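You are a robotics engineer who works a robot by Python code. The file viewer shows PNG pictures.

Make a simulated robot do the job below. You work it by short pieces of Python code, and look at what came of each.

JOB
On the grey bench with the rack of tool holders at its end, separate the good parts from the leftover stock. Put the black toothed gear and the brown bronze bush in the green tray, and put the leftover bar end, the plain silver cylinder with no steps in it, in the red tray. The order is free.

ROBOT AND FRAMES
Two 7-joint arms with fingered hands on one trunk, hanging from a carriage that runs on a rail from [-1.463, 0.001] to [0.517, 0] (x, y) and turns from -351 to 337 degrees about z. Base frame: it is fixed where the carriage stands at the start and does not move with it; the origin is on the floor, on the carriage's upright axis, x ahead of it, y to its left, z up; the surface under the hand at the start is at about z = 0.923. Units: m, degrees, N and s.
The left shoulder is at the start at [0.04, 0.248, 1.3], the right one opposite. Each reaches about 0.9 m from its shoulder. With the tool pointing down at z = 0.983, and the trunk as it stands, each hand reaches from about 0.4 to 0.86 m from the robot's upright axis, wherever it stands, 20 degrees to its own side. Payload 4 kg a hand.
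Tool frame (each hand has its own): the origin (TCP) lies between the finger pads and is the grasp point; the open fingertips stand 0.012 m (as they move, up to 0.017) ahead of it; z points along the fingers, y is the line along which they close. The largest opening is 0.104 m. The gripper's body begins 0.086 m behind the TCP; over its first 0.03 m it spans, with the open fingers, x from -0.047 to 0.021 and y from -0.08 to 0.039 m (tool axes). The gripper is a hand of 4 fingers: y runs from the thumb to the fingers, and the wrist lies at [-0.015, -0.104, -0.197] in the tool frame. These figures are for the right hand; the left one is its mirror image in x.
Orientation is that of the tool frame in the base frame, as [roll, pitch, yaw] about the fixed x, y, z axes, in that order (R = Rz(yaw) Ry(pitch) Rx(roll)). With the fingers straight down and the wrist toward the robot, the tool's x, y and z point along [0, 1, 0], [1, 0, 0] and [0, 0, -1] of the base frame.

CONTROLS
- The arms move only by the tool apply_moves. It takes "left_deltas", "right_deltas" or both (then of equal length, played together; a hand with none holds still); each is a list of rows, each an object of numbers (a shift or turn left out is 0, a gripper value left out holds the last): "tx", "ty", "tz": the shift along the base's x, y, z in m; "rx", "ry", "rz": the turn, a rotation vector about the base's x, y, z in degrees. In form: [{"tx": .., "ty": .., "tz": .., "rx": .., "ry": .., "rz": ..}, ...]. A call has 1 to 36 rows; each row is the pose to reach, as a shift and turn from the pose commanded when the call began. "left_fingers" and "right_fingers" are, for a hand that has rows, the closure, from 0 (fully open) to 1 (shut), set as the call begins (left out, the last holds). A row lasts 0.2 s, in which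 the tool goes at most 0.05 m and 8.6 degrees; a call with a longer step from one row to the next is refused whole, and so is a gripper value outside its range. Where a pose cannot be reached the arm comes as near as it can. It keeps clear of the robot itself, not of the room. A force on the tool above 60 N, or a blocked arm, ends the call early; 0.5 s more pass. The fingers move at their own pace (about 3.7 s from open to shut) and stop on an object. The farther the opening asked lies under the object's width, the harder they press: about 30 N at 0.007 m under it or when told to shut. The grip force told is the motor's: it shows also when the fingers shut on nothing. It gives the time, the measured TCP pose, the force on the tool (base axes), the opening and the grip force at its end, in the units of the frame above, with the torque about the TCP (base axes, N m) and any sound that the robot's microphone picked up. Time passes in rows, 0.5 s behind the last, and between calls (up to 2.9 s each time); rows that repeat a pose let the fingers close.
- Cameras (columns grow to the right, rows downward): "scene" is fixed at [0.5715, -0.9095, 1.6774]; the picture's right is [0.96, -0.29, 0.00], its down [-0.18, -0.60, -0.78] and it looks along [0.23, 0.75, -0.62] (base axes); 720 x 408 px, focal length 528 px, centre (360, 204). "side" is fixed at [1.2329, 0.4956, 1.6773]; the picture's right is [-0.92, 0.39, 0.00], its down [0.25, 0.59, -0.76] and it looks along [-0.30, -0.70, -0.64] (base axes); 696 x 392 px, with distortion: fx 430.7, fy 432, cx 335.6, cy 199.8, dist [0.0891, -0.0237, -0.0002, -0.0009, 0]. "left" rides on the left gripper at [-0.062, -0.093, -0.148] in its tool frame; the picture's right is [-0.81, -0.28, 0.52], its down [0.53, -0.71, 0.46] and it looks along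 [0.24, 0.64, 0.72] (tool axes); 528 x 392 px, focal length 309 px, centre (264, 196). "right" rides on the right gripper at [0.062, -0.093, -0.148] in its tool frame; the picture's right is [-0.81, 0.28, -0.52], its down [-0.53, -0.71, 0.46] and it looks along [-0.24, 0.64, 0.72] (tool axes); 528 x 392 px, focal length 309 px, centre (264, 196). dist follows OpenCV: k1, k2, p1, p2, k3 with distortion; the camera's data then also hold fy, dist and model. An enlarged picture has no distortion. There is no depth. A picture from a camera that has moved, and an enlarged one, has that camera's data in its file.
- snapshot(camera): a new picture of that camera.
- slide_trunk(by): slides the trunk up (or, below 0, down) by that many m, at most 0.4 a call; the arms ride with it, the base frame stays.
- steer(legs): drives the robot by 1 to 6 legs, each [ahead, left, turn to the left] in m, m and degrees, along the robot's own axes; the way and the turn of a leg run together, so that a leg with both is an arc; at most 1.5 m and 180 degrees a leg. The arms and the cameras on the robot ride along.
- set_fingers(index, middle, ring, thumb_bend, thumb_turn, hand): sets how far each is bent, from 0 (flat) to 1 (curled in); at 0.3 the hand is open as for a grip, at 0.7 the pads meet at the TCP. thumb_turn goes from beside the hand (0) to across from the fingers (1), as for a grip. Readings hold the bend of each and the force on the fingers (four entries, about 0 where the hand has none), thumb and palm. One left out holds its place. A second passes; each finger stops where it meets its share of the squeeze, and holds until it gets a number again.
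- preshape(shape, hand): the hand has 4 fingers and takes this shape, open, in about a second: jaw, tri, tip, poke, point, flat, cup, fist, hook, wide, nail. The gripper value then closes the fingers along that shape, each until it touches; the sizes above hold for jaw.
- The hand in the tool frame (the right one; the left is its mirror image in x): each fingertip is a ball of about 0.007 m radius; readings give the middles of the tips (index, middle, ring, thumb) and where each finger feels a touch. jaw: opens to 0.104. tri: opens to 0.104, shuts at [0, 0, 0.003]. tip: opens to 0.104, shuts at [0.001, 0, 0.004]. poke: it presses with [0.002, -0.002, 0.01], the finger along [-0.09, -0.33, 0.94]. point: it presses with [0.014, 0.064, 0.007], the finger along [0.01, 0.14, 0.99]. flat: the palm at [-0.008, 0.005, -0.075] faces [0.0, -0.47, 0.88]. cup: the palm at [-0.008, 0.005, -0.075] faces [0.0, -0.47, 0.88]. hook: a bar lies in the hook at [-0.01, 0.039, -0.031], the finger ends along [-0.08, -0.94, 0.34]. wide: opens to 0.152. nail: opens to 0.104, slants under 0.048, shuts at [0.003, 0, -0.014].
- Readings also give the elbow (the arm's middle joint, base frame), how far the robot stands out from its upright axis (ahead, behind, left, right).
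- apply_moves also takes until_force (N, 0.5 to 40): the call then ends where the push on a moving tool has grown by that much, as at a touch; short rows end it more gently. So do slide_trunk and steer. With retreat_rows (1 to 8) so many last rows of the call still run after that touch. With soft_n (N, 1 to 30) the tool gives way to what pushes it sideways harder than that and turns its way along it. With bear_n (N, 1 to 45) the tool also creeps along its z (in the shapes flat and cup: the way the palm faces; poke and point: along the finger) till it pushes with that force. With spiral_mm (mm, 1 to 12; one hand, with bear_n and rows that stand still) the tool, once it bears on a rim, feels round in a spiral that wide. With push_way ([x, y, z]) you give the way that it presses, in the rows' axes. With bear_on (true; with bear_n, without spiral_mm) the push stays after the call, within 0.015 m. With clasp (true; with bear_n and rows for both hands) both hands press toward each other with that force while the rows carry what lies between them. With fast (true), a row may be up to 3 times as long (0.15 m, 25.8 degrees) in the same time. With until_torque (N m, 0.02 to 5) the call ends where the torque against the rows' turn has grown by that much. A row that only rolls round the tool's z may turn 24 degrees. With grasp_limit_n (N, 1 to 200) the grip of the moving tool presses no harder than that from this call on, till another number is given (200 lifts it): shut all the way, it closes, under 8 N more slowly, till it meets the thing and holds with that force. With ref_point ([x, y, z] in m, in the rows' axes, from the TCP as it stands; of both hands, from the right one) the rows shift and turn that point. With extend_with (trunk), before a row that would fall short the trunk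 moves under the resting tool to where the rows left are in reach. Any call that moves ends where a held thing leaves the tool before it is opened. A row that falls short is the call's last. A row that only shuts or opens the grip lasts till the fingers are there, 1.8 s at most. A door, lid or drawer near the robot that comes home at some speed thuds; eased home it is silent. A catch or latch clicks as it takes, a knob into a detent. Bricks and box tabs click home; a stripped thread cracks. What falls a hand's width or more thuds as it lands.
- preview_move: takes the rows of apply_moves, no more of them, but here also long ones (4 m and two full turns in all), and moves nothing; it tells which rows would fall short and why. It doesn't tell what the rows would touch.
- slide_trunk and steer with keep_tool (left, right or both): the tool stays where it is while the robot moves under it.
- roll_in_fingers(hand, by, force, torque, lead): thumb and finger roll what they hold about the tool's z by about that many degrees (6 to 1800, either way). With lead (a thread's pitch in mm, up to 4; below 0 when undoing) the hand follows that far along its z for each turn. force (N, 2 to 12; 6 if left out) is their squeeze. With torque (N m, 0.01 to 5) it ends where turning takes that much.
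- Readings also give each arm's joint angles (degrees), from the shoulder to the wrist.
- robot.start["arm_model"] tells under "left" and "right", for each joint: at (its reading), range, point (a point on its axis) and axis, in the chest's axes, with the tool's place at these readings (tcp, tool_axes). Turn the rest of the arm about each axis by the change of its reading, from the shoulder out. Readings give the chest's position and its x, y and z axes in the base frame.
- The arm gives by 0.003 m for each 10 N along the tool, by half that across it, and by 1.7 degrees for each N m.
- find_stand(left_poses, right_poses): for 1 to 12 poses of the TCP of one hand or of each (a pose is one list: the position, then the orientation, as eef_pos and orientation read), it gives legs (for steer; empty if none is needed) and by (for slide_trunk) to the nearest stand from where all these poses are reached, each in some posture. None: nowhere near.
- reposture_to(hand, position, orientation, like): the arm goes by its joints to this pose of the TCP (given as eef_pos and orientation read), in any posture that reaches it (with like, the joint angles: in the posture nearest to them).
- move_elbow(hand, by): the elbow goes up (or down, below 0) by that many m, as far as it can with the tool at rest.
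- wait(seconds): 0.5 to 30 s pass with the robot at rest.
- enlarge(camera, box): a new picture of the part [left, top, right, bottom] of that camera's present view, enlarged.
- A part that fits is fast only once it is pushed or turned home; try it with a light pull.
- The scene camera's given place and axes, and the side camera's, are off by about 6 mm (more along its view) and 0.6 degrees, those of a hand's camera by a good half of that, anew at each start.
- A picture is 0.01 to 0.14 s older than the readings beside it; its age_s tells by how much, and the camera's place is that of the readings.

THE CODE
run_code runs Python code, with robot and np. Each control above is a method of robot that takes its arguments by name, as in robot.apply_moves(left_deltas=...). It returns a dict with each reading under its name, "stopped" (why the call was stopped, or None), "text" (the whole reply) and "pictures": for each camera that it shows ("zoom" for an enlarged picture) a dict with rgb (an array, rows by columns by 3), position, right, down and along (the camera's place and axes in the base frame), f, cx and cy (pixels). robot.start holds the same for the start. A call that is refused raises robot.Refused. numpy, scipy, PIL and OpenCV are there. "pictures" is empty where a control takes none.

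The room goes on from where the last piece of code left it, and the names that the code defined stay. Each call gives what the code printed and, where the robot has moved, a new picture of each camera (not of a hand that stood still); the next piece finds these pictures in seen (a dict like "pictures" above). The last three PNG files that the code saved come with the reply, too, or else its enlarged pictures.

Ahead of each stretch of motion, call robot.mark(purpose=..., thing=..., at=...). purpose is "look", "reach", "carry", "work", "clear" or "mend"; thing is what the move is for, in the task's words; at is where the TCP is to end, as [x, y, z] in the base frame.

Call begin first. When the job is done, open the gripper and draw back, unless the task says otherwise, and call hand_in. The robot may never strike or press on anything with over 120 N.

Request:
begin()

```text
The code runs in /workdir/runs/start0.
time_s: 0.0
left_eef_pos: [0.487, 0.0732, 1.2112]
left_orientation: [180.0, 0.0, 90.1]
left_ft_force: [0.4, 0.1, -0.1]
left_ft_torque: [-0.02, 0.02, 0.01]
left_grip_width: 0.104
left_gripper_force: 0.1
left_shape: jaw
left_bend: [0.3, 0.3, 0.3, 0.3, 0.97]
left_finger forces: [0.0, 0.0, 0.0, 0.1, 0.1, 0.0]
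left_fingertips: [[-0.006, 0.0572, 0.0029], [0.0108, 0.0586, 0.0036], [0.028, 0.0606, -0.0001], [-0.0004, -0.0591, 0.0019]]
left_joint angles: [67.5, 26.2, -48.8, 119.7, 44.3, -115.2, 62.8]
left_elbow: [0.3256, 0.3716, 1.2042]
right_eef_pos: [0.4807, -0.3199, 1.264]
right_orientation: [-179.9, 0.0, 90.2]
right_ft_force: [0.0, -0.2, 0.1]
right_ft_torque: [-0.02, 0.0, 0.01]
right_grip_width: 0.1034
right_gripper_force: 0.1
right_shape: jaw
right_bend: [0.3, 0.3, 0.3, 0.3, 0.97]
right_finger forces: [0.0, 0.0, 0.0, 0.0, 0.1, 0.1]
right_fingertips: [[0.0064, 0.0584, 0.0032], [-0.0112, 0.0594, 0.0037], [-0.0285, 0.0597, -0.0005], [0.0001, -0.0592, 0.0014]]
right_joint angles: [61.3, 66.7, -28.5, 121.8, -109.2, 99.0, -139.3]
right_elbow: [0.1791, -0.5424, 1.2533]
trunk travel left (down, up): [-0.422, 0.341]
robot x, y, heading: [-0.0002, 0.0007, -0.2]
stands out: [0.564, 0.094, 0.447, 0.622]
chest position: [0.0006, -0.0002, 1.2991]
chest axes: [[1.0, 0.0, 0.0], [0.0, 1.0, 0.0], [0.0, 0.0, 1.0]]
at 0 s; pictures: scene, right, left, side
```

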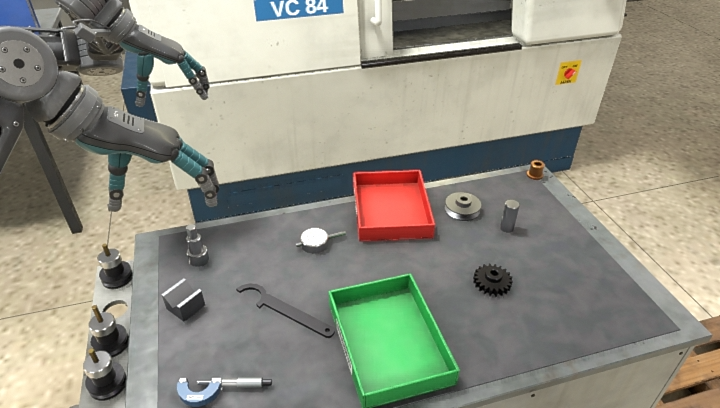

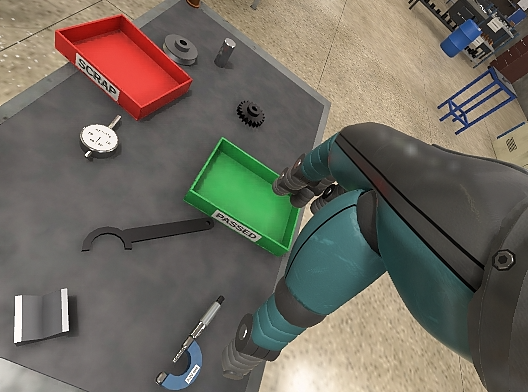

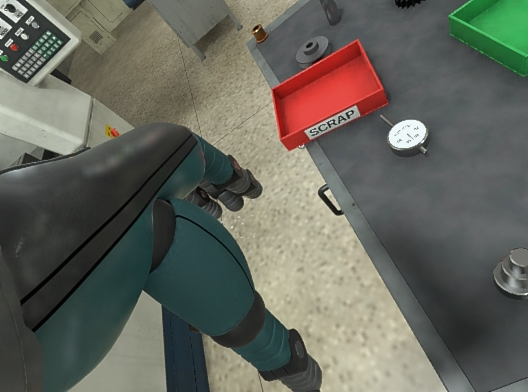

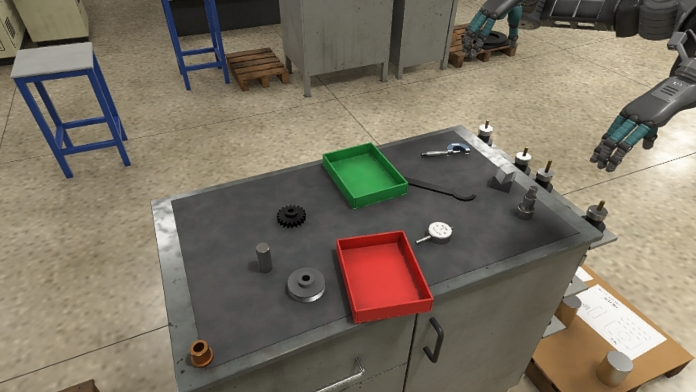

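```python
import numpy as np, cv2
from PIL import Image
print(robot.start.keys())
for k,p in robot.start['pictures'].items():
    print(k,{a:(b if a!='rgb' else b.shape) for a,b in p.items()})
print(robot.start['arm_model'])
z1=robot.enlarge(camera='scene',box=[430,140,590,310])
z2=robot.enlarge(camera='side',box=[170,190,350,380])
print({a:(b if a!='rgb' else b.shape) for a,b in z1['pictures']['zoom'].items()})
```

```text
dict_keys(['stopped', 'text', 'time_s', 'left_eef_pos', 'left_orientation', 'left_ft_force', 'left_ft_torque', 'left_grip_width', 'left_gripper_force', 'left_shape', 'left_bend', 'left_finger forces', 'left_fingertips', 'left_joint angles', 'left_elbow', 'right_eef_pos', 'right_orientation', 'right_ft_force', 'right_ft_torque', 'right_grip_width', 'right_gripper_force', 'right_shape', 'right_bend', 'right_finger forces', 'right_fingertips', 'right_joint angles', 'right_elbow', 'trunk travel left (down, up)', 'robot x, y, heading', 'stands out', 'chest position', 'chest axes', 'pictures', 'arm_model'])
scene {'position': array([ 0.5715, -0.9095,  1.6774]), 'right': array([ 0.957, -0.29 ,  0.   ]), 'down': array([-0.1805, -0.5955, -0.7828]), 'along': array([ 0.227 ,  0.7492, -0.6223]), 'f': 527.5, 'cx': 360.0, 'cy': 204.0, 'age_s': 0.1, 'rgb': (408, 720, 3)}
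right {'position': array([ 0.3884, -0.2578,  1.413 ]), 'right': array([ 0.2773, -0.8101,  0.5166]), 'down': array([-0.7133, -0.5338, -0.4542]), 'along': array([ 0.6438, -0.2425, -0.7258]), 'f': 308.7, 'cx': 264.0, 'cy': 196.0, 'age_s': 0.091, 'rgb': (392, 528, 3)}
left {'position': array([0.3958, 0.011 , 1.3598]), 'right': array([-0.2749, -0.8106, -0.517 ]), 'down': array([-0.7135,  0.5325, -0.4554]), 'along': array([ 0.6444,  0.2437, -0.7247]), 'f': 308.7, 'cx': 264.0, 'cy': 196.0, 'age_s': 0.1, 'rgb': (392, 528, 3)}
side {'position': array([1.2329, 0.4956, 1.6773]), 'right': array([-0.92 ,  0.392,  0.   ]), 'down': array([ 0.2525,  0.5926, -0.7649]), 'along': array([-0.2998, -0.7036, -0.6442]), 'f': 430.7, 'cx': 335.6, 'cy': 199.8, 'fy': 432.0, 'dist': array([ 0.0891, -0.0237, -0.0002, -0.0009,  0.    ]), 'model': 'radial', 'age_s': 0.118, 'rgb': (392, 696, 3)}
{'left': {'at': [67.54, 26.16, -48.83, 119.7, 44.34, -115.17, 62.84], 'range': [[-66.0, 170.0], [-23.0, 147.0], [-147.0, 147.0], [2.0, 144.0], [-164.0, 164.0], [-115.0, 115.0], [-172.0, 172.0]], 'point': [[0.04, 0.1765, 0.0], [0.04, 0.2483, 0.0], [0.1207, 0.2912, -0.0334], [0.3263, 0.3705, -0.0964], [0.3653, 0.2814, -0.0321], [0.383, 0.0889, 0.1085], [0.4161, 0.0889, 0.0646]], 'axis': [[0.0, -1.0, 0.0], [0.3821, 0.0, 0.9241], [-0.8295, -0.4409, 0.3429], [-0.0194, -0.5909, -0.8065], [-0.074, 0.8053, -0.5882], [-0.7107, -0.4563, -0.5354], [-0.6017, 0.0, 0.7987]], 'slides': [False, False, False, False, False, False, False], 'tcp': [0.4874, 0.0739, -0.0888], 'tool_axes': [[0.0001, 1.0, 0.0], [1.0, -0.0001, -0.0001], [-0.0001, 0.0, -1.0]]}, 'right': {'at': [61.31, 66.73, -28.54, 121.77, -109.22, 99.0, -139.34], 'range': [[-66.0, 170.0], [-23.0, 147.0], [-147.0, 147.0], [2.0, 144.0], [-164.0, 164.0], [-115.0, 115.0],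 [-172.0, 172.0]], 'point': [[0.04, -0.1765, 0.0], [0.04, -0.2483, 0.0], [0.0737, -0.3377, -0.0184], [0.1773, -0.5405, -0.0443], [0.256, -0.489, 0.0246], [0.3764, -0.3351, 0.1622], [0.4095, -0.335, 0.1183]], 'axis': [[0.0, -1.0, 0.0], [-0.4801, 0.0, -0.8772], [0.3466, -0.9186, -0.1897], [-0.4785, -0.3471, 0.8066], [0.5034, 0.6441, 0.5759], [-0.5218, 0.7579, -0.3916], [0.6014, 0.0013, -0.7989]], 'slides': [False, False, False, False, False, False, False], 'tcp': [0.4807, -0.3198, -0.0351], 'tool_axes': [[-0.0016, 1.0, 0.0004], [1.0, 0.0016, -0.0005], [-0.0005, 0.0004, -1.0]]}}
{'position': array([ 0.5715, -0.9095,  1.6774]), 'right': array([ 0.957, -0.29 ,  0.   ]), 'down': array([-0.1805, -0.5955, -0.7828]), 'along': array([ 0.227 ,  0.7492, -0.6223]), 'f': 1266.0, 'cx': 0.0, 'cy': 153.6, 'age_s': 0.1, 'rgb': (408, 720, 3)}
at 0 s; pictures: 002_zoom.png, 003_zoom.png
```

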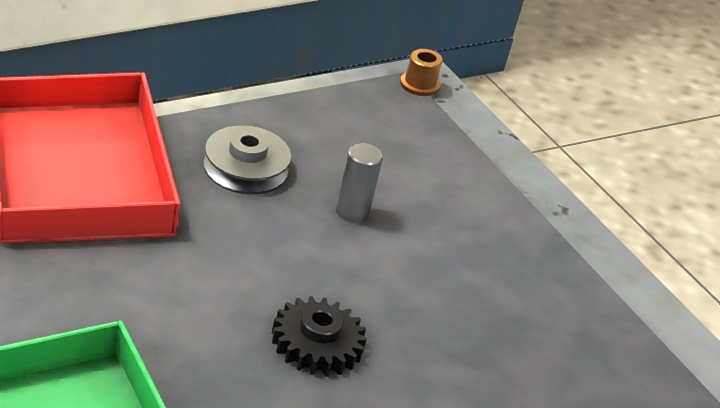

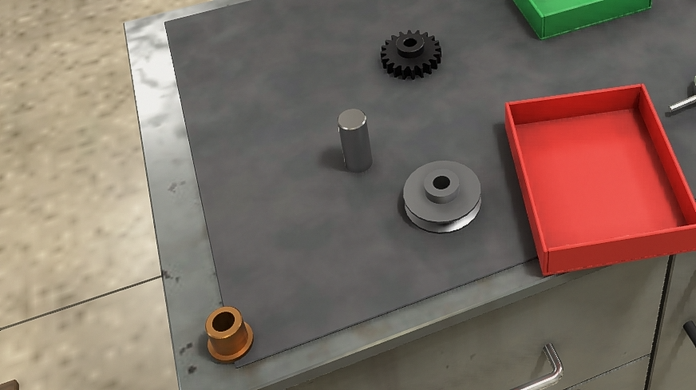

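```python
S=robot.start['pictures']
def ray(p,u,v):
    if 'dist' in p and p.get('dist') is not None:
        K=np.array([[p['f'],0,p['cx']],[0,p.get('fy',p['f']),p['cy']],[0,0,1]])
        x,y=cv2.undistortPoints(np.array([[[u,v]]],float),K,np.array(p['dist']))[0,0]
    else:
        x=(u-p['cx'])/p['f'];y=(v-p['cy'])/p.get('fy',p['f'])
    d=x*np.array(p['right'])+y*np.array(p['down'])+np.array(p['along'])
    return np.array(p['position']),d/np.linalg.norm(d)
def onz(p,u,v,z):
    o,d=ray(p,u,v);return o+d*(z-o[2])/d[2]
def tri(obs):
    A=np.zeros((3,3));b=np.zeros(3);rs=[ray(*o) for o in obs]
    for o,d in rs:
        M=np.eye(3)-np.outer(d,d);A+=M;b+=M@o
    x=np.linalg.solve(A,b)
    return x,[round(float(np.linalg.norm(np.cross(x-o,d))),4) for o,d in rs]
def proj(p,X):
    d=np.array(X)-p['position'];z=d@p['along']
    x=d@p['right']/z;y=d@p['down']/z
    if p.get('dist') is not None:
        k=p['dist'];r=x*x+y*y;s=1+k[0]*r+k[1]*r*r
        x,y=x*s+2*k[2]*x*y+k[3]*(r+2*x*x),y*s+k[2]*(r+2*y*y)+2*k[3]*x*y
    return np.array([p['cx']+p['f']*x,p['cy']+p.get('fy',p['f'])*y])
def zoom(cam,u,v,h=34):
    w=h*({'scene':720/408,'side':696/392}.get(cam,528/392))
    return robot.enlarge(camera=cam,box=[int(u-w),int(v-h),int(u+w),int(v+h)])['pictures']['zoom']
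Z={}
for n,(a,b) in dict(bush=((536,170),(201,353)),bar=((510,216),(264,258)),gear=((492,279),(291,215))).items():
    Z[n]=(zoom('scene',*a),zoom('side',*b,h=33))
    im=np.zeros((408,1416,3),np.uint8);im[:,:720]=Z[n][0]['rgb'];im[:392,720:]=Z[n][1]['rgb']
    Image.fromarray(im).save(n+'.png')
```

```text
Traceback (most recent call last):
  File "code2", line 32, in <module>
    im=np.zeros((408,1416,3),np.uint8);im[:,:720]=Z[n][0]['rgb'];im[:392,720:]=Z[n][1]['rgb']
                                                                 ~~^^^^^^^^^^^
ValueError: could not broadcast input array from shape (390,696,3) into shape (392,696,3)
at 0 s; pictures: 004_zoom.png, 005_zoom.png
```

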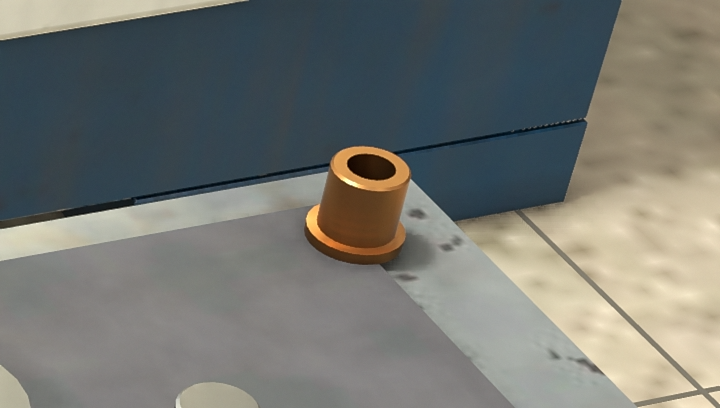

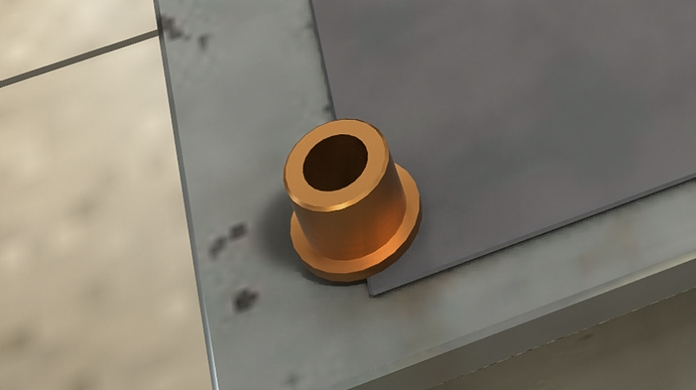

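```python
def pair(zs,fn):
    W=sum(z['rgb'].shape[1] for z in zs);H=max(z['rgb'].shape[0] for z in zs)
    im=np.zeros((H,W,3),np.uint8);x=0
    for z in zs:
        h,w=z['rgb'].shape[:2];im[:h,x:x+w]=z['rgb'];x+=w
    Image.fromarray(im).save(fn)
for n,(a,b) in dict(bar=((510,216),(264,258)),gear=((492,279),(291,215))).items():
    Z[n]=(zoom('scene',*a),zoom('side',*b,h=33))
    pair(Z[n],n+'.png')
print(tri([(Z['bush'][0],371,166.5),(Z['bush'][1],335.5,162)]))
```

```text
(array([ 1.29350524, -0.01152768,  0.9524103 ]), [0.0034, 0.0034])
at 0 s; pictures: bar.png, gear.png
```

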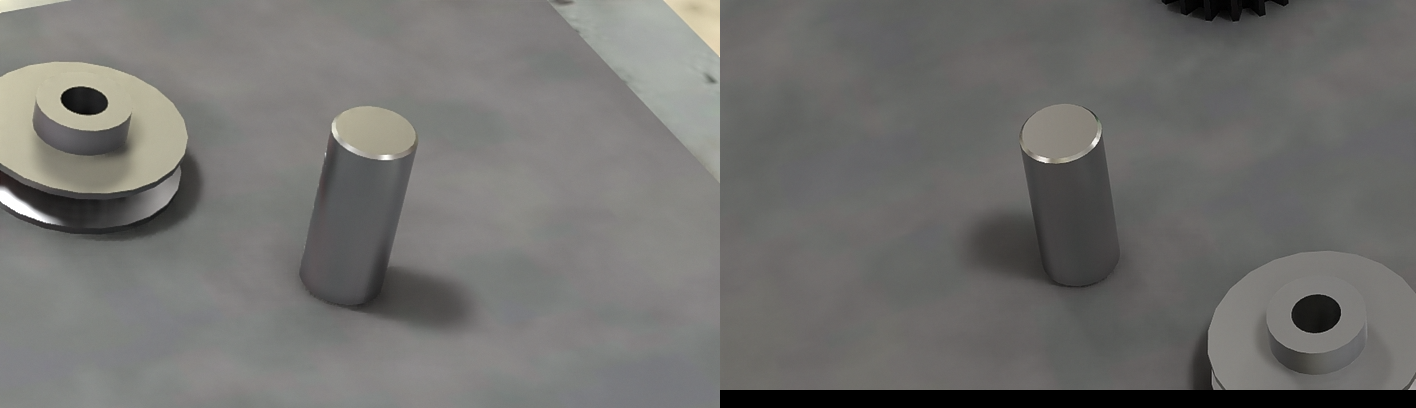

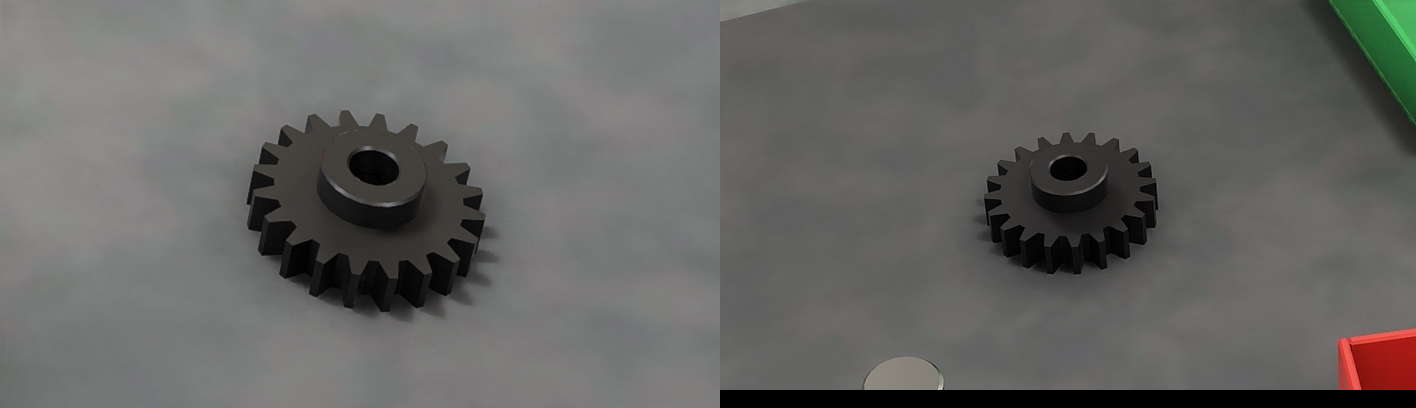

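```python
print('bar',tri([(Z['bar'][0],373.5,130.5),(Z['bar'][1],1061-720,131.5)]))
print('pul',tri([(Z['bar'][0],84,100),(Z['bar'][1],1316-720,313.5)]))
print('gear',tri([(Z['gear'][0],373.5,165),(Z['gear'][1],1068-720,167)]))
Z['red']=(zoom('scene',394,205,h=50),zoom('side',384,275,h=56))
Z['green']=(zoom('scene',394,338,h=70),zoom('side',365,175,h=42))
Z['hand']=(zoom('right',215,62,h=62),zoom('left',320,55,h=55))
for n in ('red','green','hand'): pair(Z[n],n+'.png')
```

```text
bar (array([ 1.12493905, -0.17257392,  0.98939725]), [0.0031, 0.0031])
pul (array([ 1.05992593, -0.08445643,  0.9523482 ]), [0.0044, 0.0044])
gear (array([ 1.01798465, -0.30759376,  0.94969721]), [0.0029, 0.0029])
at 0 s; pictures: red.png, green.png, hand.png
```

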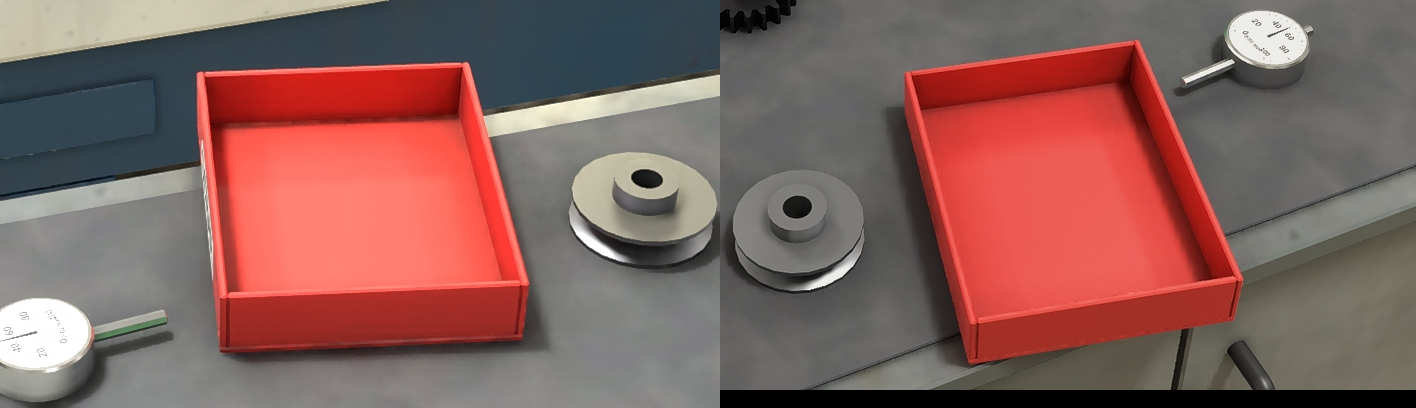

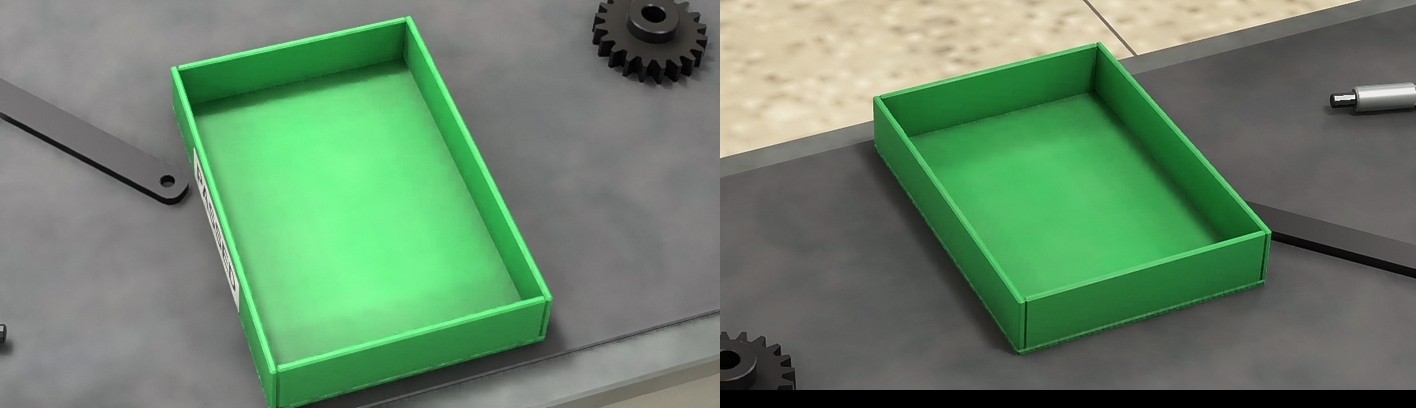

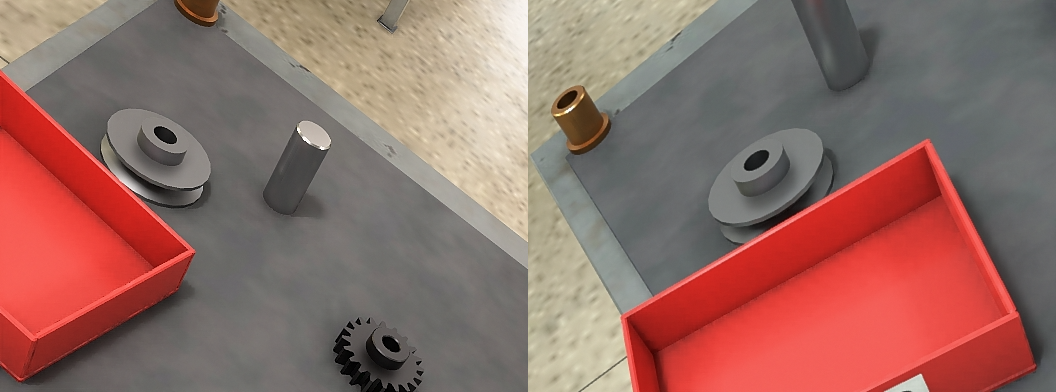

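```python
from scipy.optimize import least_squares
from scipy.spatial.transform import Rotation as Rot
np.set_printoptions(precision=4,suppress=True)
R0,R1=Z['red'];G0,G1=Z['green'];HR,HL=Z['hand']
OBS={
'bush':[('scene',Z['bush'][0],371,166.5),('side',Z['bush'][1],335.5,162),('left',HL,568-528,98.5)],
'bar':[('scene',Z['bar'][0],373.5,130.5),('side',Z['bar'][1],341,131.5),('right',HR,314,135)],
'pul':[('scene',Z['bar'][0],84,100),('side',Z['bar'][1],596,313.5),('right',HR,165,135),('left',HL,756.5-528,160)],
'gear':[('scene',Z['gear'][0],373.5,165),('side',Z['gear'][1],348,167),('right',HR,391,343)],
'r_far_R':[('scene',R0,529,282),('side',R1,905-720,72),('right',HR,195,251),('left',HL,929-528,139.5)],
'r_near_R':[('scene',R0,219,294),('side',R1,1139-720,40),('right',HR,33,339),('left',HL,1019-528,313)],
'r_far_L':[('scene',R0,468,63),('side',R1,970-720,323),('left',HL,621-528,317)],
'r_near_L':[('scene',R0,197,72),('side',R1,1243-720,279)],
'g_far_L':[('scene',G0,410,16),('side',G1,1022-720,303),('right',S['right'],222,137.5)],
'g_near_L':[('scene',G0,171,67),('side',G1,1271-720,233),('right',S['right'],187,190)],
'g_far_R':[('scene',G0,551,298),('side',G1,874-720,97)],
'g_near_R':[('scene',G0,272,371),('side',G1,1100-720,42)],
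}
def corr(p,c,cam):
    q=dict(p);B=np.array([p['right'],p['down'],p['along']]).T
    Bn=B@Rot.from_rotvec(c[3:]).as_matrix()
    q['position']=p['position']+B@c[:3];q['right'],q['down'],q['along']=Bn.T
    return q
cams=['scene','side','right','left']
def ba(OBS,extra=None):
    names=list(OBS)
    X0=np.array([tri([o[1:] for o in OBS[n]])[0] for n in names])
    def res(v):
        C=v[:24].reshape(4,6);X=dict(zip(names,v[24:].reshape(-1,3)));r=[]
        for n in names:
            for cam,p,u,w in OBS[n]:
                q=corr(p,C[cams.index(cam)],cam)
                r+=list((proj(q,X[n])-[u,w])/1.3)
        for i in range(4):
            s=1 if i<2 else .55
            r+=list(C[i,:3]/(np.array([.004,.004,.007])*s))+list(C[i,3:]/(np.radians(.4)*s))
        zs=np.array([X[n][2] for n in names if n[1]=='_'])
        r+=list((zs-zs.mean())/.001)
        if extra: r+=extra(X)
        return np.array(r)
    s=least_squares(res,np.r_[np.zeros(24),X0.ravel()])
    print('cost',s.cost)
    return dict(zip(cams,s.x[:24].reshape(4,6))),dict(zip(names,s.x[24:].reshape(-1,3)))
C,X=ba(OBS)
for k in C:print(k,C[k][:3],np.degrees(C[k][3:]))
for k in X:print(k,X[k])
def cc(cam,p): return corr(p,C[cam],cam)
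def circ(im,p,c,r,z,col):
    pts=np.array([proj(p,[c[0]+r*np.cos(t),c[1]+r*np.sin(t),z]) for t in np.linspace(0,2*np.pi,60)])
    cv2.polylines(im,[np.round(pts*16).astype(np.int32)],True,col,1,cv2.LINE_AA,4)
def show(n,cs):
    zs=[]
    for cam,p in zip(['scene','side'],Z[n]):
        im=p['rgb'].copy()
        for r,z in cs:circ(im,cc(cam,p),X[n],r,z,(0,255,255))
        zs.append({'rgb':im})
    pair(zs,n+'.png')
show('bush',[(.016,X['bush'][2]-.001),(.02,.923)])
show('bar',[(.015,X['bar'][2]-.001),(.015,.923)])
show('gear',[(.016,X['gear'][2]-.001),(.036,X['gear'][2]-.011),(.036,.923)])
```

```text
cost 12.780211421618613
scene [-0.0004 -0.0009 -0.006 ] [-0.1057 -0.127  -0.5732]
side [-0.002   0.0017  0.0077] [-0.1181 -0.3066  0.2148]
right [-0.0011  0.0002 -0.0058] [ 0.0383 -0.121   0.1936]
left [ 0.0003 -0.0011  0.0034] [-0.1474  0.0411 -0.0928]
bush [ 1.2954 -0.0092  0.9553]
bar [ 1.1288 -0.1698  0.9894]
pul [ 1.0634 -0.0829  0.9519]
gear [ 1.023  -0.3057  0.948 ]
r_far_R [ 0.9617 -0.1551  0.9594]
r_near_R [ 0.8059 -0.1209  0.96  ]
r_far_L [1.0047 0.0393 0.9589]
r_near_L [0.8488 0.0732 0.9592]
g_far_L [ 0.862  -0.2731  0.9589]
g_near_L [ 0.7037 -0.2727  0.9587]
g_far_R [ 0.8618 -0.4919  0.959 ]
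g_near_R [ 0.704  -0.4917  0.9593]
at 0 s; pictures: bush.png, bar.png, gear.png
```

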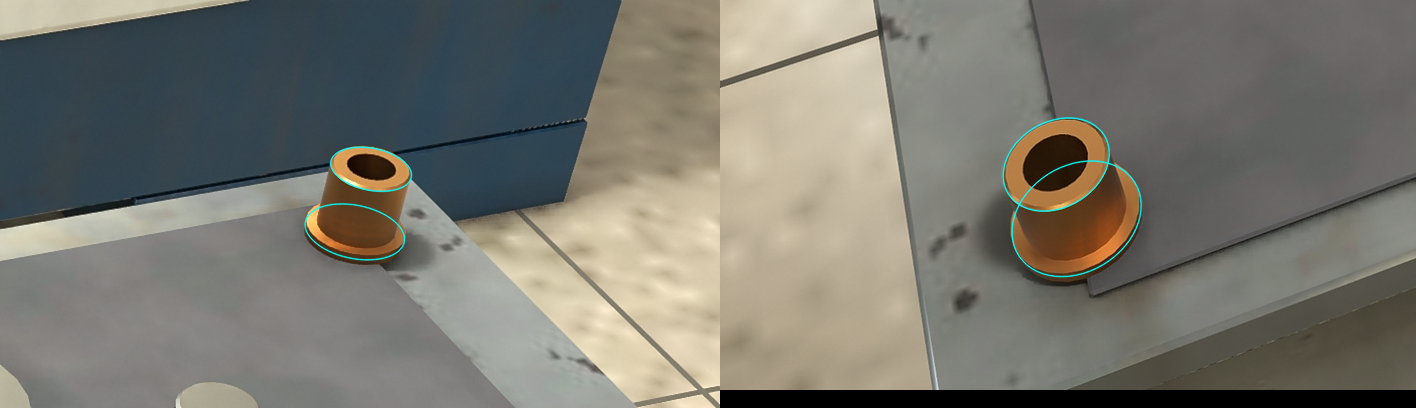

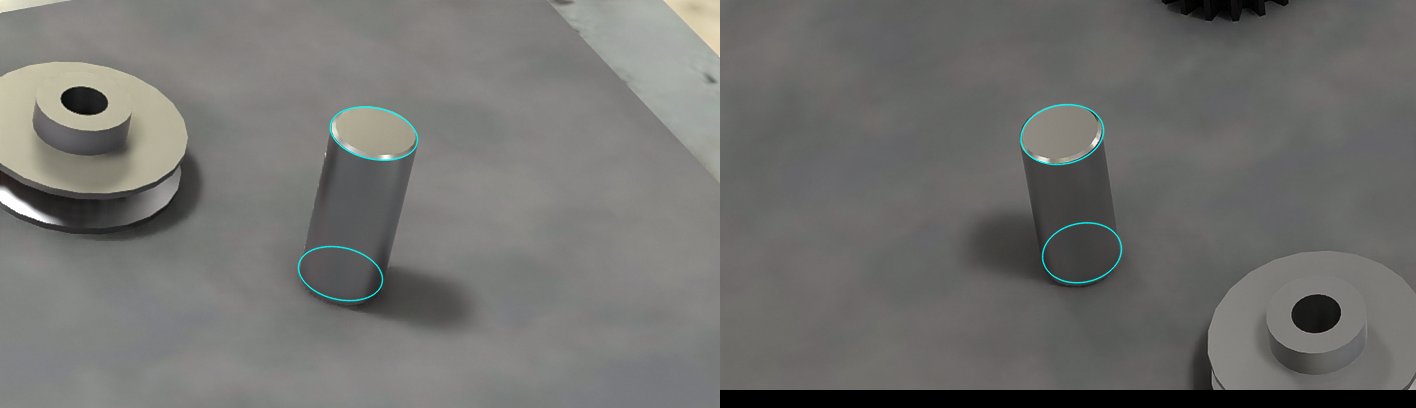

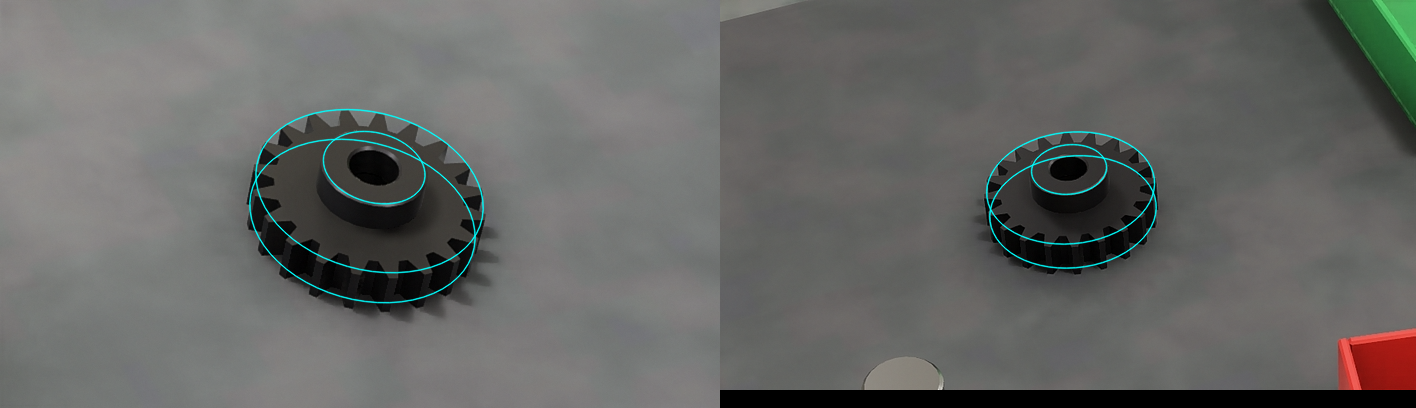

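```python
sc=cc('scene',S['scene']);sd=cc('side',S['side'])
print('machine base',onz(sc,197,221,0),onz(sc,572,170,0))
print('estop',tri([(sc,569,73),(cc('left',S['left']),112,133)]))
for z in (1.0,1.1,1.2,1.3):print(z,proj(sd,[0,0,z]),proj(sc,[0,0,z]),proj(sd,[0.2,0,z]),proj(sc,[0.2,0,z]))
print('holder top',tri([(sc,108,246),(sd,603,201)]),'shaft',tri([(sc,191,227),(sd,533,187)]))
print(robot.find_stand(right_poses=[[1.023,-.306,.94,180,0,90],[1.295,-.009,.945,180,0,105],[.783,-.42,.945,180,0,60],[.783,-.33,.95,180,0,70]],left_poses=[[1.129,-.17,.975,180,0,60],[.905,-.045,.98,180,0,50]])['text'])
print(robot.find_stand(right_poses=[[1.295,-.009,.945,180,0,105]])['text'])
print(robot.find_stand(right_poses=[[1.023,-.306,.94,180,0,90],[.783,-.42,.945,180,0,80]],left_poses=[[1.129,-.17,.975,180,0,60],[.905,-.045,.98,180,0,60]])['text'])
a=robot.enlarge(camera='side',box=[440,0,696,250]);b=robot.enlarge(camera='scene',box=[0,130,330,408])
```

```text
machine base [ 0.37    1.1967 -0.    ] [2.4001 1.0724 0.    ]
estop (array([2.1825, 1.0453, 0.6211]), [0.0034, 0.0034])
1.0 [710.4036 162.2123] [-74.9214 248.5265] [650.4661 181.8679] [ 42.7454 228.9615]
1.1 [734.645  127.4543] [-104.0775  206.6744] [671.6923 146.8801] [ 22.5639 187.7935]
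1.2 [762.3648  87.8029] [-137.4807  158.726 ] [696.272  106.6936] [ -0.4109 140.9275]
1.3 [794.1739  42.1882] [-176.1319  103.2445] [724.9704  60.0036] [-26.8019  87.0927]
holder top (array([ 0.3038, -0.0235,  0.9528]), [0.0049, 0.0049]) shaft (array([ 0.4774, -0.085 ,  1.0102]), [0.0008, 0.0008])
legs: None
by: None
legs: [[0.5139, -0.0003, 0.0], [0.0, 0.0, 30.0]]
by: -0.1
legs: [[0.5139, -0.0003, 0.0], [0.0, 0.0, -15.0]]
by: 0.0
at 0 s; pictures: scene, side, 019_zoom.png, 020_zoom.png
```

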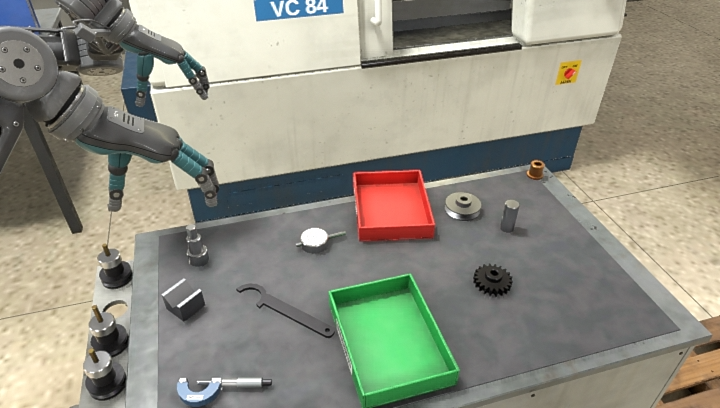

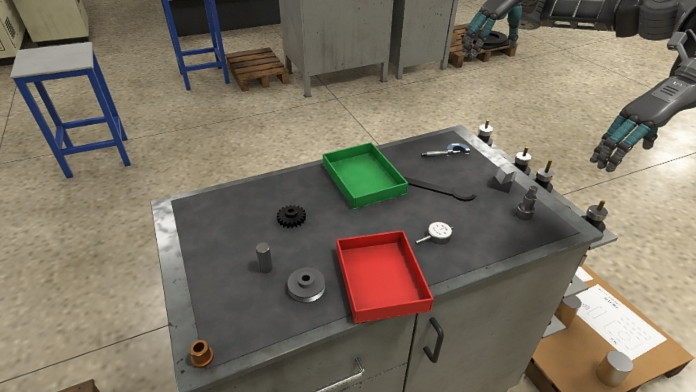

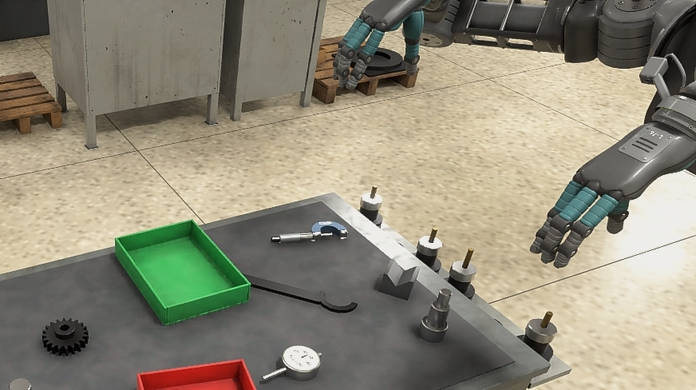

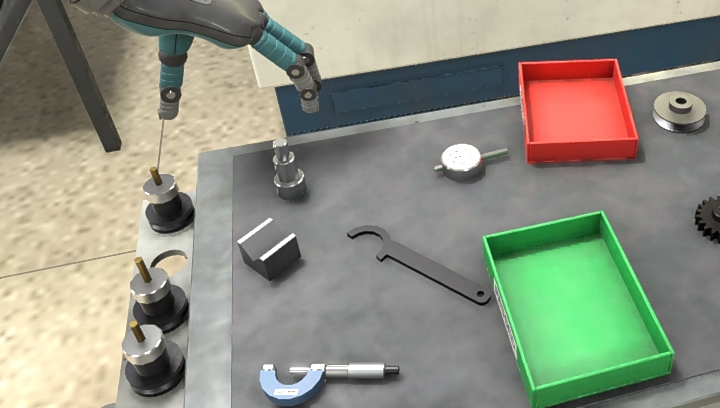

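```python
AM=robot.start['arm_model']
def fk(h,q,stand=(0,0,0,1.3)):
    m=AM[h];R=np.eye(3);t=np.zeros(3);pts=[]
    for i in range(7):
        p=np.array(m['point'][i]);a=np.array(m['axis'][i]);a=a/np.linalg.norm(a)
        pts.append(R@p+t)
        Ri=cv2.Rodrigues(a*np.radians(q[i]-m['at'][i]))[0]
        t=R@(p-Ri@p)+t;R=R@Ri
    B=cv2.Rodrigues(np.array([0,0,np.radians(stand[2])]))[0];o=np.array([stand[0],stand[1],stand[3]])
    return B@(R@np.array(m['tcp'])+t)+o,B@R@np.array(m['tool_axes']).T,np.array(pts)@B.T+o
def E(o):return Rot.from_euler('xyz',o,degrees=True).as_matrix()
def ik(h,P,Rm,stand,q0,w=1e-5):
    rg=np.array(AM[h]['range']);q0=np.clip(q0,rg[:,0]+.5,rg[:,1]-.5)
    def res(q):
        p,R,_=fk(h,q,stand)
        mg=np.minimum(q-rg[:,0],rg[:,1]-q)
        return np.r_[p-P,.2*cv2.Rodrigues(R@Rm.T)[0].ravel(),w*(q-q0),3e-5*np.maximum(0,20-mg)]
    s=least_squares(res,q0,bounds=(rg[:,0],rg[:,1]),x_scale=30)
    q=s.x
    return q,np.linalg.norm(s.fun[:6]),np.minimum(q-rg[:,0],rg[:,1]-q).min()
def track(h,way,stand,q):
    q=np.array(q,float);p,R,_=fk(h,q,stand)
    for n,P,Rm in way:
        P=np.array(P);rv=Rot.from_matrix(Rm@R.T).as_rotvec();worst=0
        for s in np.linspace(0,1,6)[1:]:
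            q,e,mg=ik(h,p+(P-p)*s,Rot.from_rotvec(rv*s).as_matrix()@R,stand,q);worst=max(worst,e)
        print(' ',h,n,np.round(q),'err %.4f worst %.4f mg %.0f'%(e,worst,mg),'elbow',fk(h,q,stand)[2][3].round(2))
        p,R=P,Rm
D=lambda y:E([180,0,y])
for st in [(.514,0,0,1.3),(.514,0,-15,1.3)]:
    print(st)
    track('right',[('gear',[1.023,-.306,.94],D(90)),('green',[.783,-.42,.945],D(90)),('bush',[1.295,-.009,.945],D(110)),('green',[.783,-.33,.95],D(110)),('bar',[1.129,-.17,.975],D(115)),('red',[.905,-.045,.98],D(135))],st,AM['right']['at'])
    track('left',[('bar',[1.129,-.17,.975],D(50)),('red',[.905,-.045,.98],D(35)),('bush',[1.295,-.009,.945],D(70)),('green',[.8,-.33,.95],D(10))],st,AM['left']['at'])
```

```text
(0.514, 0, 0, 1.3)
  right gear [  27.   66.  -45.  117. -144.   60. -129.] err 0.0000 worst 0.0000 mg 20 elbow [ 0.64 -0.54  1.18]
  right green [  68.  123. -112.  143. -153.   27. -126.] err 0.0000 worst 0.0000 mg 1 elbow [ 0.41 -0.54  1.35]
  right bush [  77.   -8. -101.   15.  -91.   37. -172.] err 0.0119 worst 0.0119 mg 0 elbow [ 0.86 -0.17  1.23]
  right green [  60.  113. -105.  144. -141.   22. -145.] err 0.0192 worst 0.0192 mg 0 elbow [ 0.46 -0.56  1.34]
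  right bar [  76.   47.  -91.   95. -120.   47. -147.] err 0.0000 worst 0.0000 mg 25 elbow [ 0.79 -0.47  1.24]
  right red [  75.   49.  -98.  131. -138.   56. -130.] err 0.0000 worst 0.0000 mg 13 elbow [ 0.78 -0.47  1.24]
  left bar [ 72.  -3. -83.  58.  55. -53.  26.] err 0.0000 worst 0.0000 mg 20 elbow [0.86 0.2  1.2 ]
  left red [ 65.  33. -87. 122.  45. -61.  38.] err 0.0000 worst 0.0000 mg 22 elbow [0.82 0.4  1.18]
  left bush [ 75. -12. -83.  10.  74. -38.   5.] err 0.0152 worst 0.0152 mg 8 elbow [0.86 0.15 1.22]
  left green [ 65. -17. -95.  81.  51. -54.  24.] err 0.0000 worst 0.0000 mg 6 elbow [0.83 0.13 1.17]
(0.514, 0, -15, 1.3)
  right gear [  45.   45.  -60.  104. -143.   63. -140.] err 0.0000 worst 0.0000 mg 21 elbow [ 0.62 -0.5   1.13]
  right green [  37.   98.  -73.  137. -146.   33. -126.] err 0.0000 worst 0.0000 mg 7 elbow [ 0.4  -0.56  1.32]
  right bush [  75.  -23. -100.   13.  -96.   29. -172.] err 0.0606 worst 0.0606 mg 0 elbow [ 0.79 -0.17  1.22]
  right green [  85.   91. -118.  141. -138.   36. -146.] err 0.0000 worst 0.0000 mg 3 elbow [ 0.43 -0.57  1.28]
  right bar [  88.   22. -107.   77. -103.   37. -156.] err 0.0000 worst 0.0000 mg 16 elbow [ 0.77 -0.42  1.28]
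  right red [  95.   26. -115.  120. -129.   41. -127.] err 0.0000 worst 0.0000 mg 24 elbow [ 0.75 -0.44  1.31]
  left bar [ 60.  18. -67.  79.  41. -64.  33.] err 0.0000 worst 0.0000 mg 41 elbow [0.91 0.23 1.15]
  left red [ 47.  49. -71. 133.  37. -69.  41.] err 0.0000 worst 0.0000 mg 11 elbow [0.85 0.4  1.15]
  left bush [ 68.  23. -74.  52.  53. -50.  29.] err 0.0000 worst 0.0000 mg 46 elbow [0.92 0.25 1.19]
  left green [ 64.  -2. -92.  93.  44. -59.  35.] err 0.0000 worst 0.0000 mg 21 elbow [0.89 0.12 1.16]
at 0 s; pictures: none, as the robot has not moved
```

```python
for st in [(.47,0,-20,1.3),(.45,0,-25,1.3),(.48,0,-25,1.3)]:
    print(st)
    track('right',[('gear',[1.023,-.306,.94],D(75)),('up',[1.0,-.32,1.02],D(75)),('over',[.783,-.42,1.02],D(60)),('green',[.783,-.42,.945],D(60)),('away',[.78,-.58,1.13],D(60))],st,AM['right']['at'])
    track('left',[('bar',[1.129,-.17,.975],D(60)),('over',[.905,-.045,1.06],D(50)),('red',[.905,-.045,.98],D(50)),('bush',[1.295,-.009,.945],D(65)),('green',[.79,-.33,.95],D(35))],st,AM['left']['at'])
```

```text
(0.47, 0, -20, 1.3)
  right gear [  56.   31.  -70.   90. -148.   67. -126.] err 0.0000 worst 0.0000 mg 16 elbow [ 0.61 -0.46  1.14]
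  right up [  56.   35.  -60.  100. -144.   78. -130.] err 0.0000 worst 0.0000 mg 20 elbow [ 0.6  -0.48  1.15]
  right over [  35.   77.  -49.  137. -142.   75. -109.] err 0.0000 worst 0.0000 mg 7 elbow [ 0.38 -0.56  1.23]
  right green [  34.   74.  -60.  132. -153.   68. -104.] err 0.0000 worst 0.0000 mg 11 elbow [ 0.39 -0.56  1.21]
  right away [  44.   93.  -41.  120. -111.   63. -137.] err 0.0000 worst 0.0000 mg 24 elbow [ 0.33 -0.56  1.31]
  left bar [ 64.  22. -71.  76.  40. -64.  44.] err 0.0000 worst 0.0000 mg 45 elbow [0.89 0.21 1.17]
  left over [ 60.  53. -68. 137.  44. -81.  58.] err 0.0000 worst 0.0000 mg 7 elbow [0.86 0.38 1.2 ]
  left red [ 52.  53. -74. 133.  32. -73.  59.] err 0.0000 worst 0.0000 mg 11 elbow [0.84 0.39 1.17]
  left bush [ 71.  24. -75.  40.  65. -45.  13.] err 0.0000 worst 0.0000 mg 38 elbow [0.9  0.22 1.21]
  left green [ 67.   1. -94.  95.  34. -71.  67.] err 0.0000 worst 0.0000 mg 24 elbow [0.87 0.09 1.17]
(0.45, 0, -25, 1.3)
  right gear [  60.   20.  -72.   78. -146.   64. -131.] err 0.0000 worst 0.0000 mg 18 elbow [ 0.6  -0.44  1.15]
  right up [  59.   24.  -62.   89. -145.   76. -135.] err 0.0000 worst 0.0000 mg 19 elbow [ 0.58 -0.46  1.16]
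  right over [  37.   62.  -48.  130. -144.   81. -118.] err 0.0000 worst 0.0000 mg 14 elbow [ 0.37 -0.54  1.18]
  right green [  44.   64.  -67.  125. -151.   70. -109.] err 0.0000 worst 0.0000 mg 13 elbow [ 0.38 -0.55  1.19]
  right away [  54.   76.  -45.  113. -117.   73. -140.] err 0.0000 worst 0.0000 mg 31 elbow [ 0.34 -0.56  1.26]
  left bar [ 61.  28. -65.  77.  39. -65.  42.] err 0.0000 worst 0.0000 mg 50 elbow [0.89 0.21 1.16]
  left over [ 55.  60. -63. 138.  45. -79.  58.] err 0.0000 worst 0.0000 mg 6 elbow [0.85 0.38 1.2 ]
  left red [ 47.  59. -69. 134.  32. -71.  59.] err 0.0000 worst 0.0000 mg 10 elbow [0.84 0.39 1.18]
  left bush [ 67.  30. -65.  41.  61. -47.  11.] err 0.0000 worst 0.0000 mg 39 elbow [0.9  0.21 1.2 ]
  left green [ 66.   8. -91.  97.  32. -72.  66.] err 0.0000 worst 0.0000 mg 31 elbow [0.87 0.09 1.17]
(0.48, 0, -25, 1.3)
  right gear [  57.   25.  -70.   86. -148.   67. -129.] err 0.0000 worst 0.0000 mg 16 elbow [ 0.6  -0.45  1.14]
  right up [  60.   30.  -65.   97. -143.   76. -130.] err 0.0000 worst 0.0000 mg 21 elbow [ 0.59 -0.48  1.16]
  right over [  43.   71.  -56.  135. -142.   76. -112.] err 0.0000 worst 0.0000 mg 9 elbow [ 0.38 -0.55  1.22]
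  right green [  44.   69.  -69.  129. -152.   68. -106.] err 0.0000 worst 0.0000 mg 12 elbow [ 0.38 -0.55  1.2 ]
  right away [  55.   83.  -49.  117. -114.   68. -139.] err 0.0000 worst 0.0000 mg 27 elbow [ 0.33 -0.56  1.28]
  left bar [ 57.  29. -63.  84.  35. -69.  46.] err 0.0000 worst 0.0000 mg 46 elbow [0.91 0.22 1.15]
  left over [ 49.  58. -59. 142.  42. -85.  59.] err 0.0000 worst 0.0000 mg 2 elbow [0.88 0.38 1.18]
  left red [ 42.  58. -66. 138.  28. -76.  61.] err 0.0000 worst 0.0000 mg 6 elbow [0.86 0.39 1.16]
  left bush [ 63.  36. -64.  56.  55. -50.  20.] err 0.0000 worst 0.0000 mg 54 elbow [0.92 0.25 1.18]
  left green [ 64.   6. -91.  99.  30. -75.  68.] err 0.0000 worst 0.0000 mg 29 elbow [0.89 0.09 1.16]
at 0 s; pictures: none, as the robot has not moved
```

```python
robot.mark(purpose='reach',thing='leftover bar end',at=[1.129,-.170,.972])
r=robot.steer(legs=[[0.46,0,0],[0,0,-20]])
print(r['text'])
```

```text
time_s: 4.0
left_eef_pos: [0.9388, -0.1042, 1.2108]
left_orientation: [-179.9, 0.0, 69.4]
left_ft_force: [0.0, 0.7, -0.3]
left_ft_torque: [0.01, -0.01, -0.02]
left_grip_width: 0.104
left_gripper_force: 0.1
left_shape: jaw
left_bend: [0.3, 0.3, 0.3, 0.3, 0.97]
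left_finger forces: [0.0, 0.1, 0.0, 0.0, 0.1, 0.1]
left_fingertips: [[-0.006, 0.0572, 0.0029], [0.0108, 0.0586, 0.0036], [0.028, 0.0606, -0.0001], [-0.0004, -0.0591, 0.0019]]
left_joint angles: [67.6, 26.1, -48.8, 119.7, 44.3, -115.2, 62.8]
left_elbow: [0.8932, 0.2304, 1.201]
right_eef_pos: [0.7932, -0.4702, 1.2662]
right_orientation: [180.0, -0.1, 69.4]
right_ft_force: [0.0, 0.4, -0.2]
right_ft_torque: [0.0, 0.0, 0.03]
right_grip_width: 0.1034
right_gripper_force: 0.1
right_shape: jaw
right_bend: [0.3, 0.3, 0.3, 0.3, 0.97]
right_finger forces: [0.0, 0.1, 0.0, 0.0, 0.0, 0.0]
right_fingertips: [[0.0064, 0.0584, 0.0032], [-0.0112, 0.0594, 0.0037], [-0.0285, 0.0597, -0.0005], [0.0001, -0.0592, 0.0014]]
right_joint angles: [61.3, 66.7, -28.5, 121.8, -109.2, 99.0, -139.3]
right_elbow: [0.4298, -0.5702, 1.2554]
trunk travel left (down, up): [-0.422, 0.341]
robot x, y, heading: [0.4548, -0.0009, -20.6]
stands out: [0.564, 0.094, 0.447, 0.622]
chest position: [0.4563, -0.0008, 1.2999]
chest axes: [[0.9358, -0.3526, 0.0003], [0.3526, 0.9358, 0.0], [-0.0002, 0.0001, 1.0]]
at 4 s; pictures: scene, right, left, side
```

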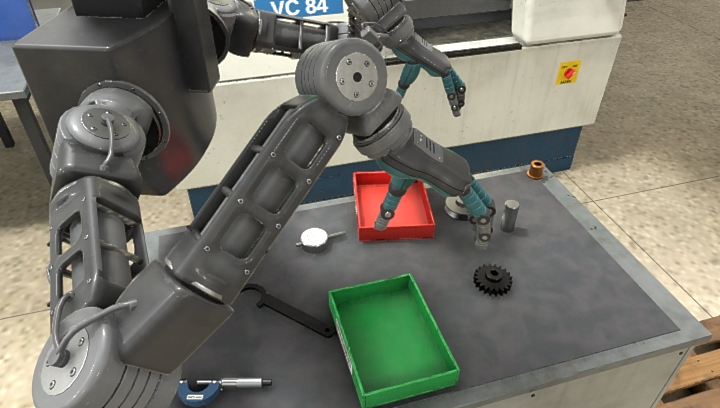

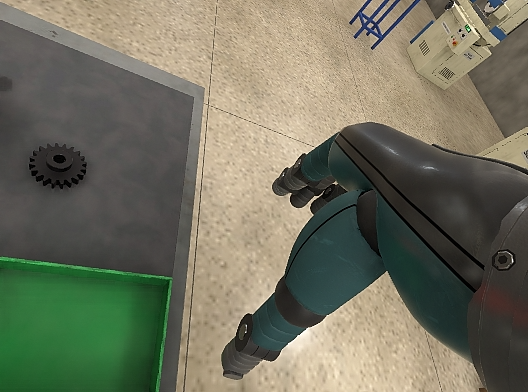

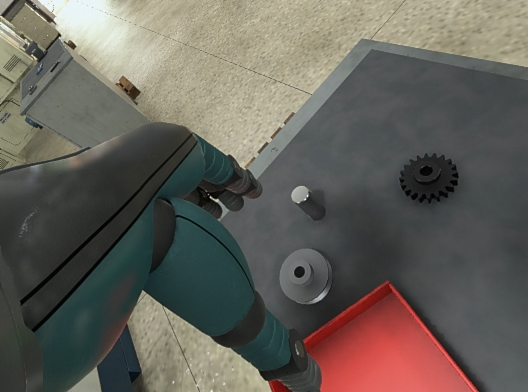

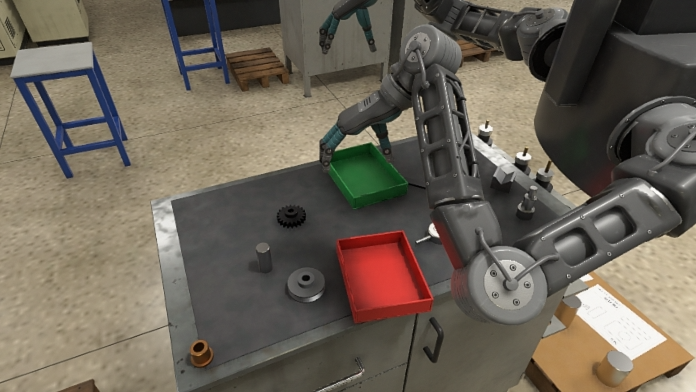

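```python
L1=zoom('left',345,235,h=80);Rr1=zoom('right',100,220,h=75)
pair([L1,Rr1],'h.png')
for n in ('bar','pul','gear','r_far_R'):print(n,proj(cc('left',L1),X[n]))
for n in ('gear','g_far_R'):print(n,proj(cc('right',Rr1),X[n])+[528,0])
```

```text
Traceback (most recent call last):
  File "code10", line 2, in <module>
    L1=zoom('left',345,235,h=80);Rr1=zoom('right',100,220,h=75)
                                     ~~~~^^^^^^^^^^^^^^^^^^^^^^
  File "code2", line 28, in zoom
    return robot.enlarge(camera=cam,box=[int(u-w),int(v-h),int(u+w),int(v+h)])['pictures']['zoom']
           ~~~~~~~~~~~~~^^^^^^^^^^^^^^^^^^^^^^^^^^^^^^^^^^^^^^^^^^^^^^^^^^^^^^
Refused: -1 is not a number from 0 to 528
at 4 s; pictures: 024_zoom.png
```

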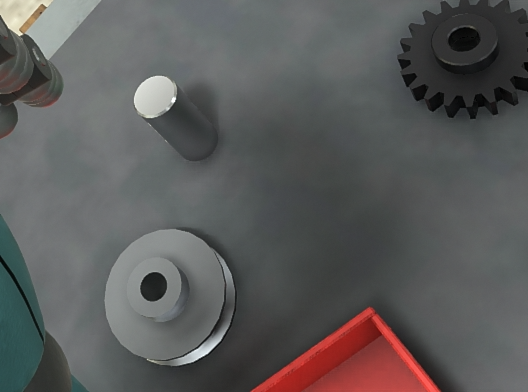

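```python
Rr1=zoom('right',105,215,h=75)
for n in ('bar','pul','gear','r_far_R'):print(n,proj(cc('left',L1),X[n]))
for n in ('gear','g_far_R'):print(n,proj(cc('right',Rr1),X[n]))
```

```text
bar [154.7489  90.9079]
pul [153.5859 280.4548]
gear [462.5172  33.4429]
r_far_R [369.8745 299.645 ]
gear [143.6804  47.437 ]
g_far_R [434.3481 359.995 ]
at 4 s; pictures: 025_zoom.png
```

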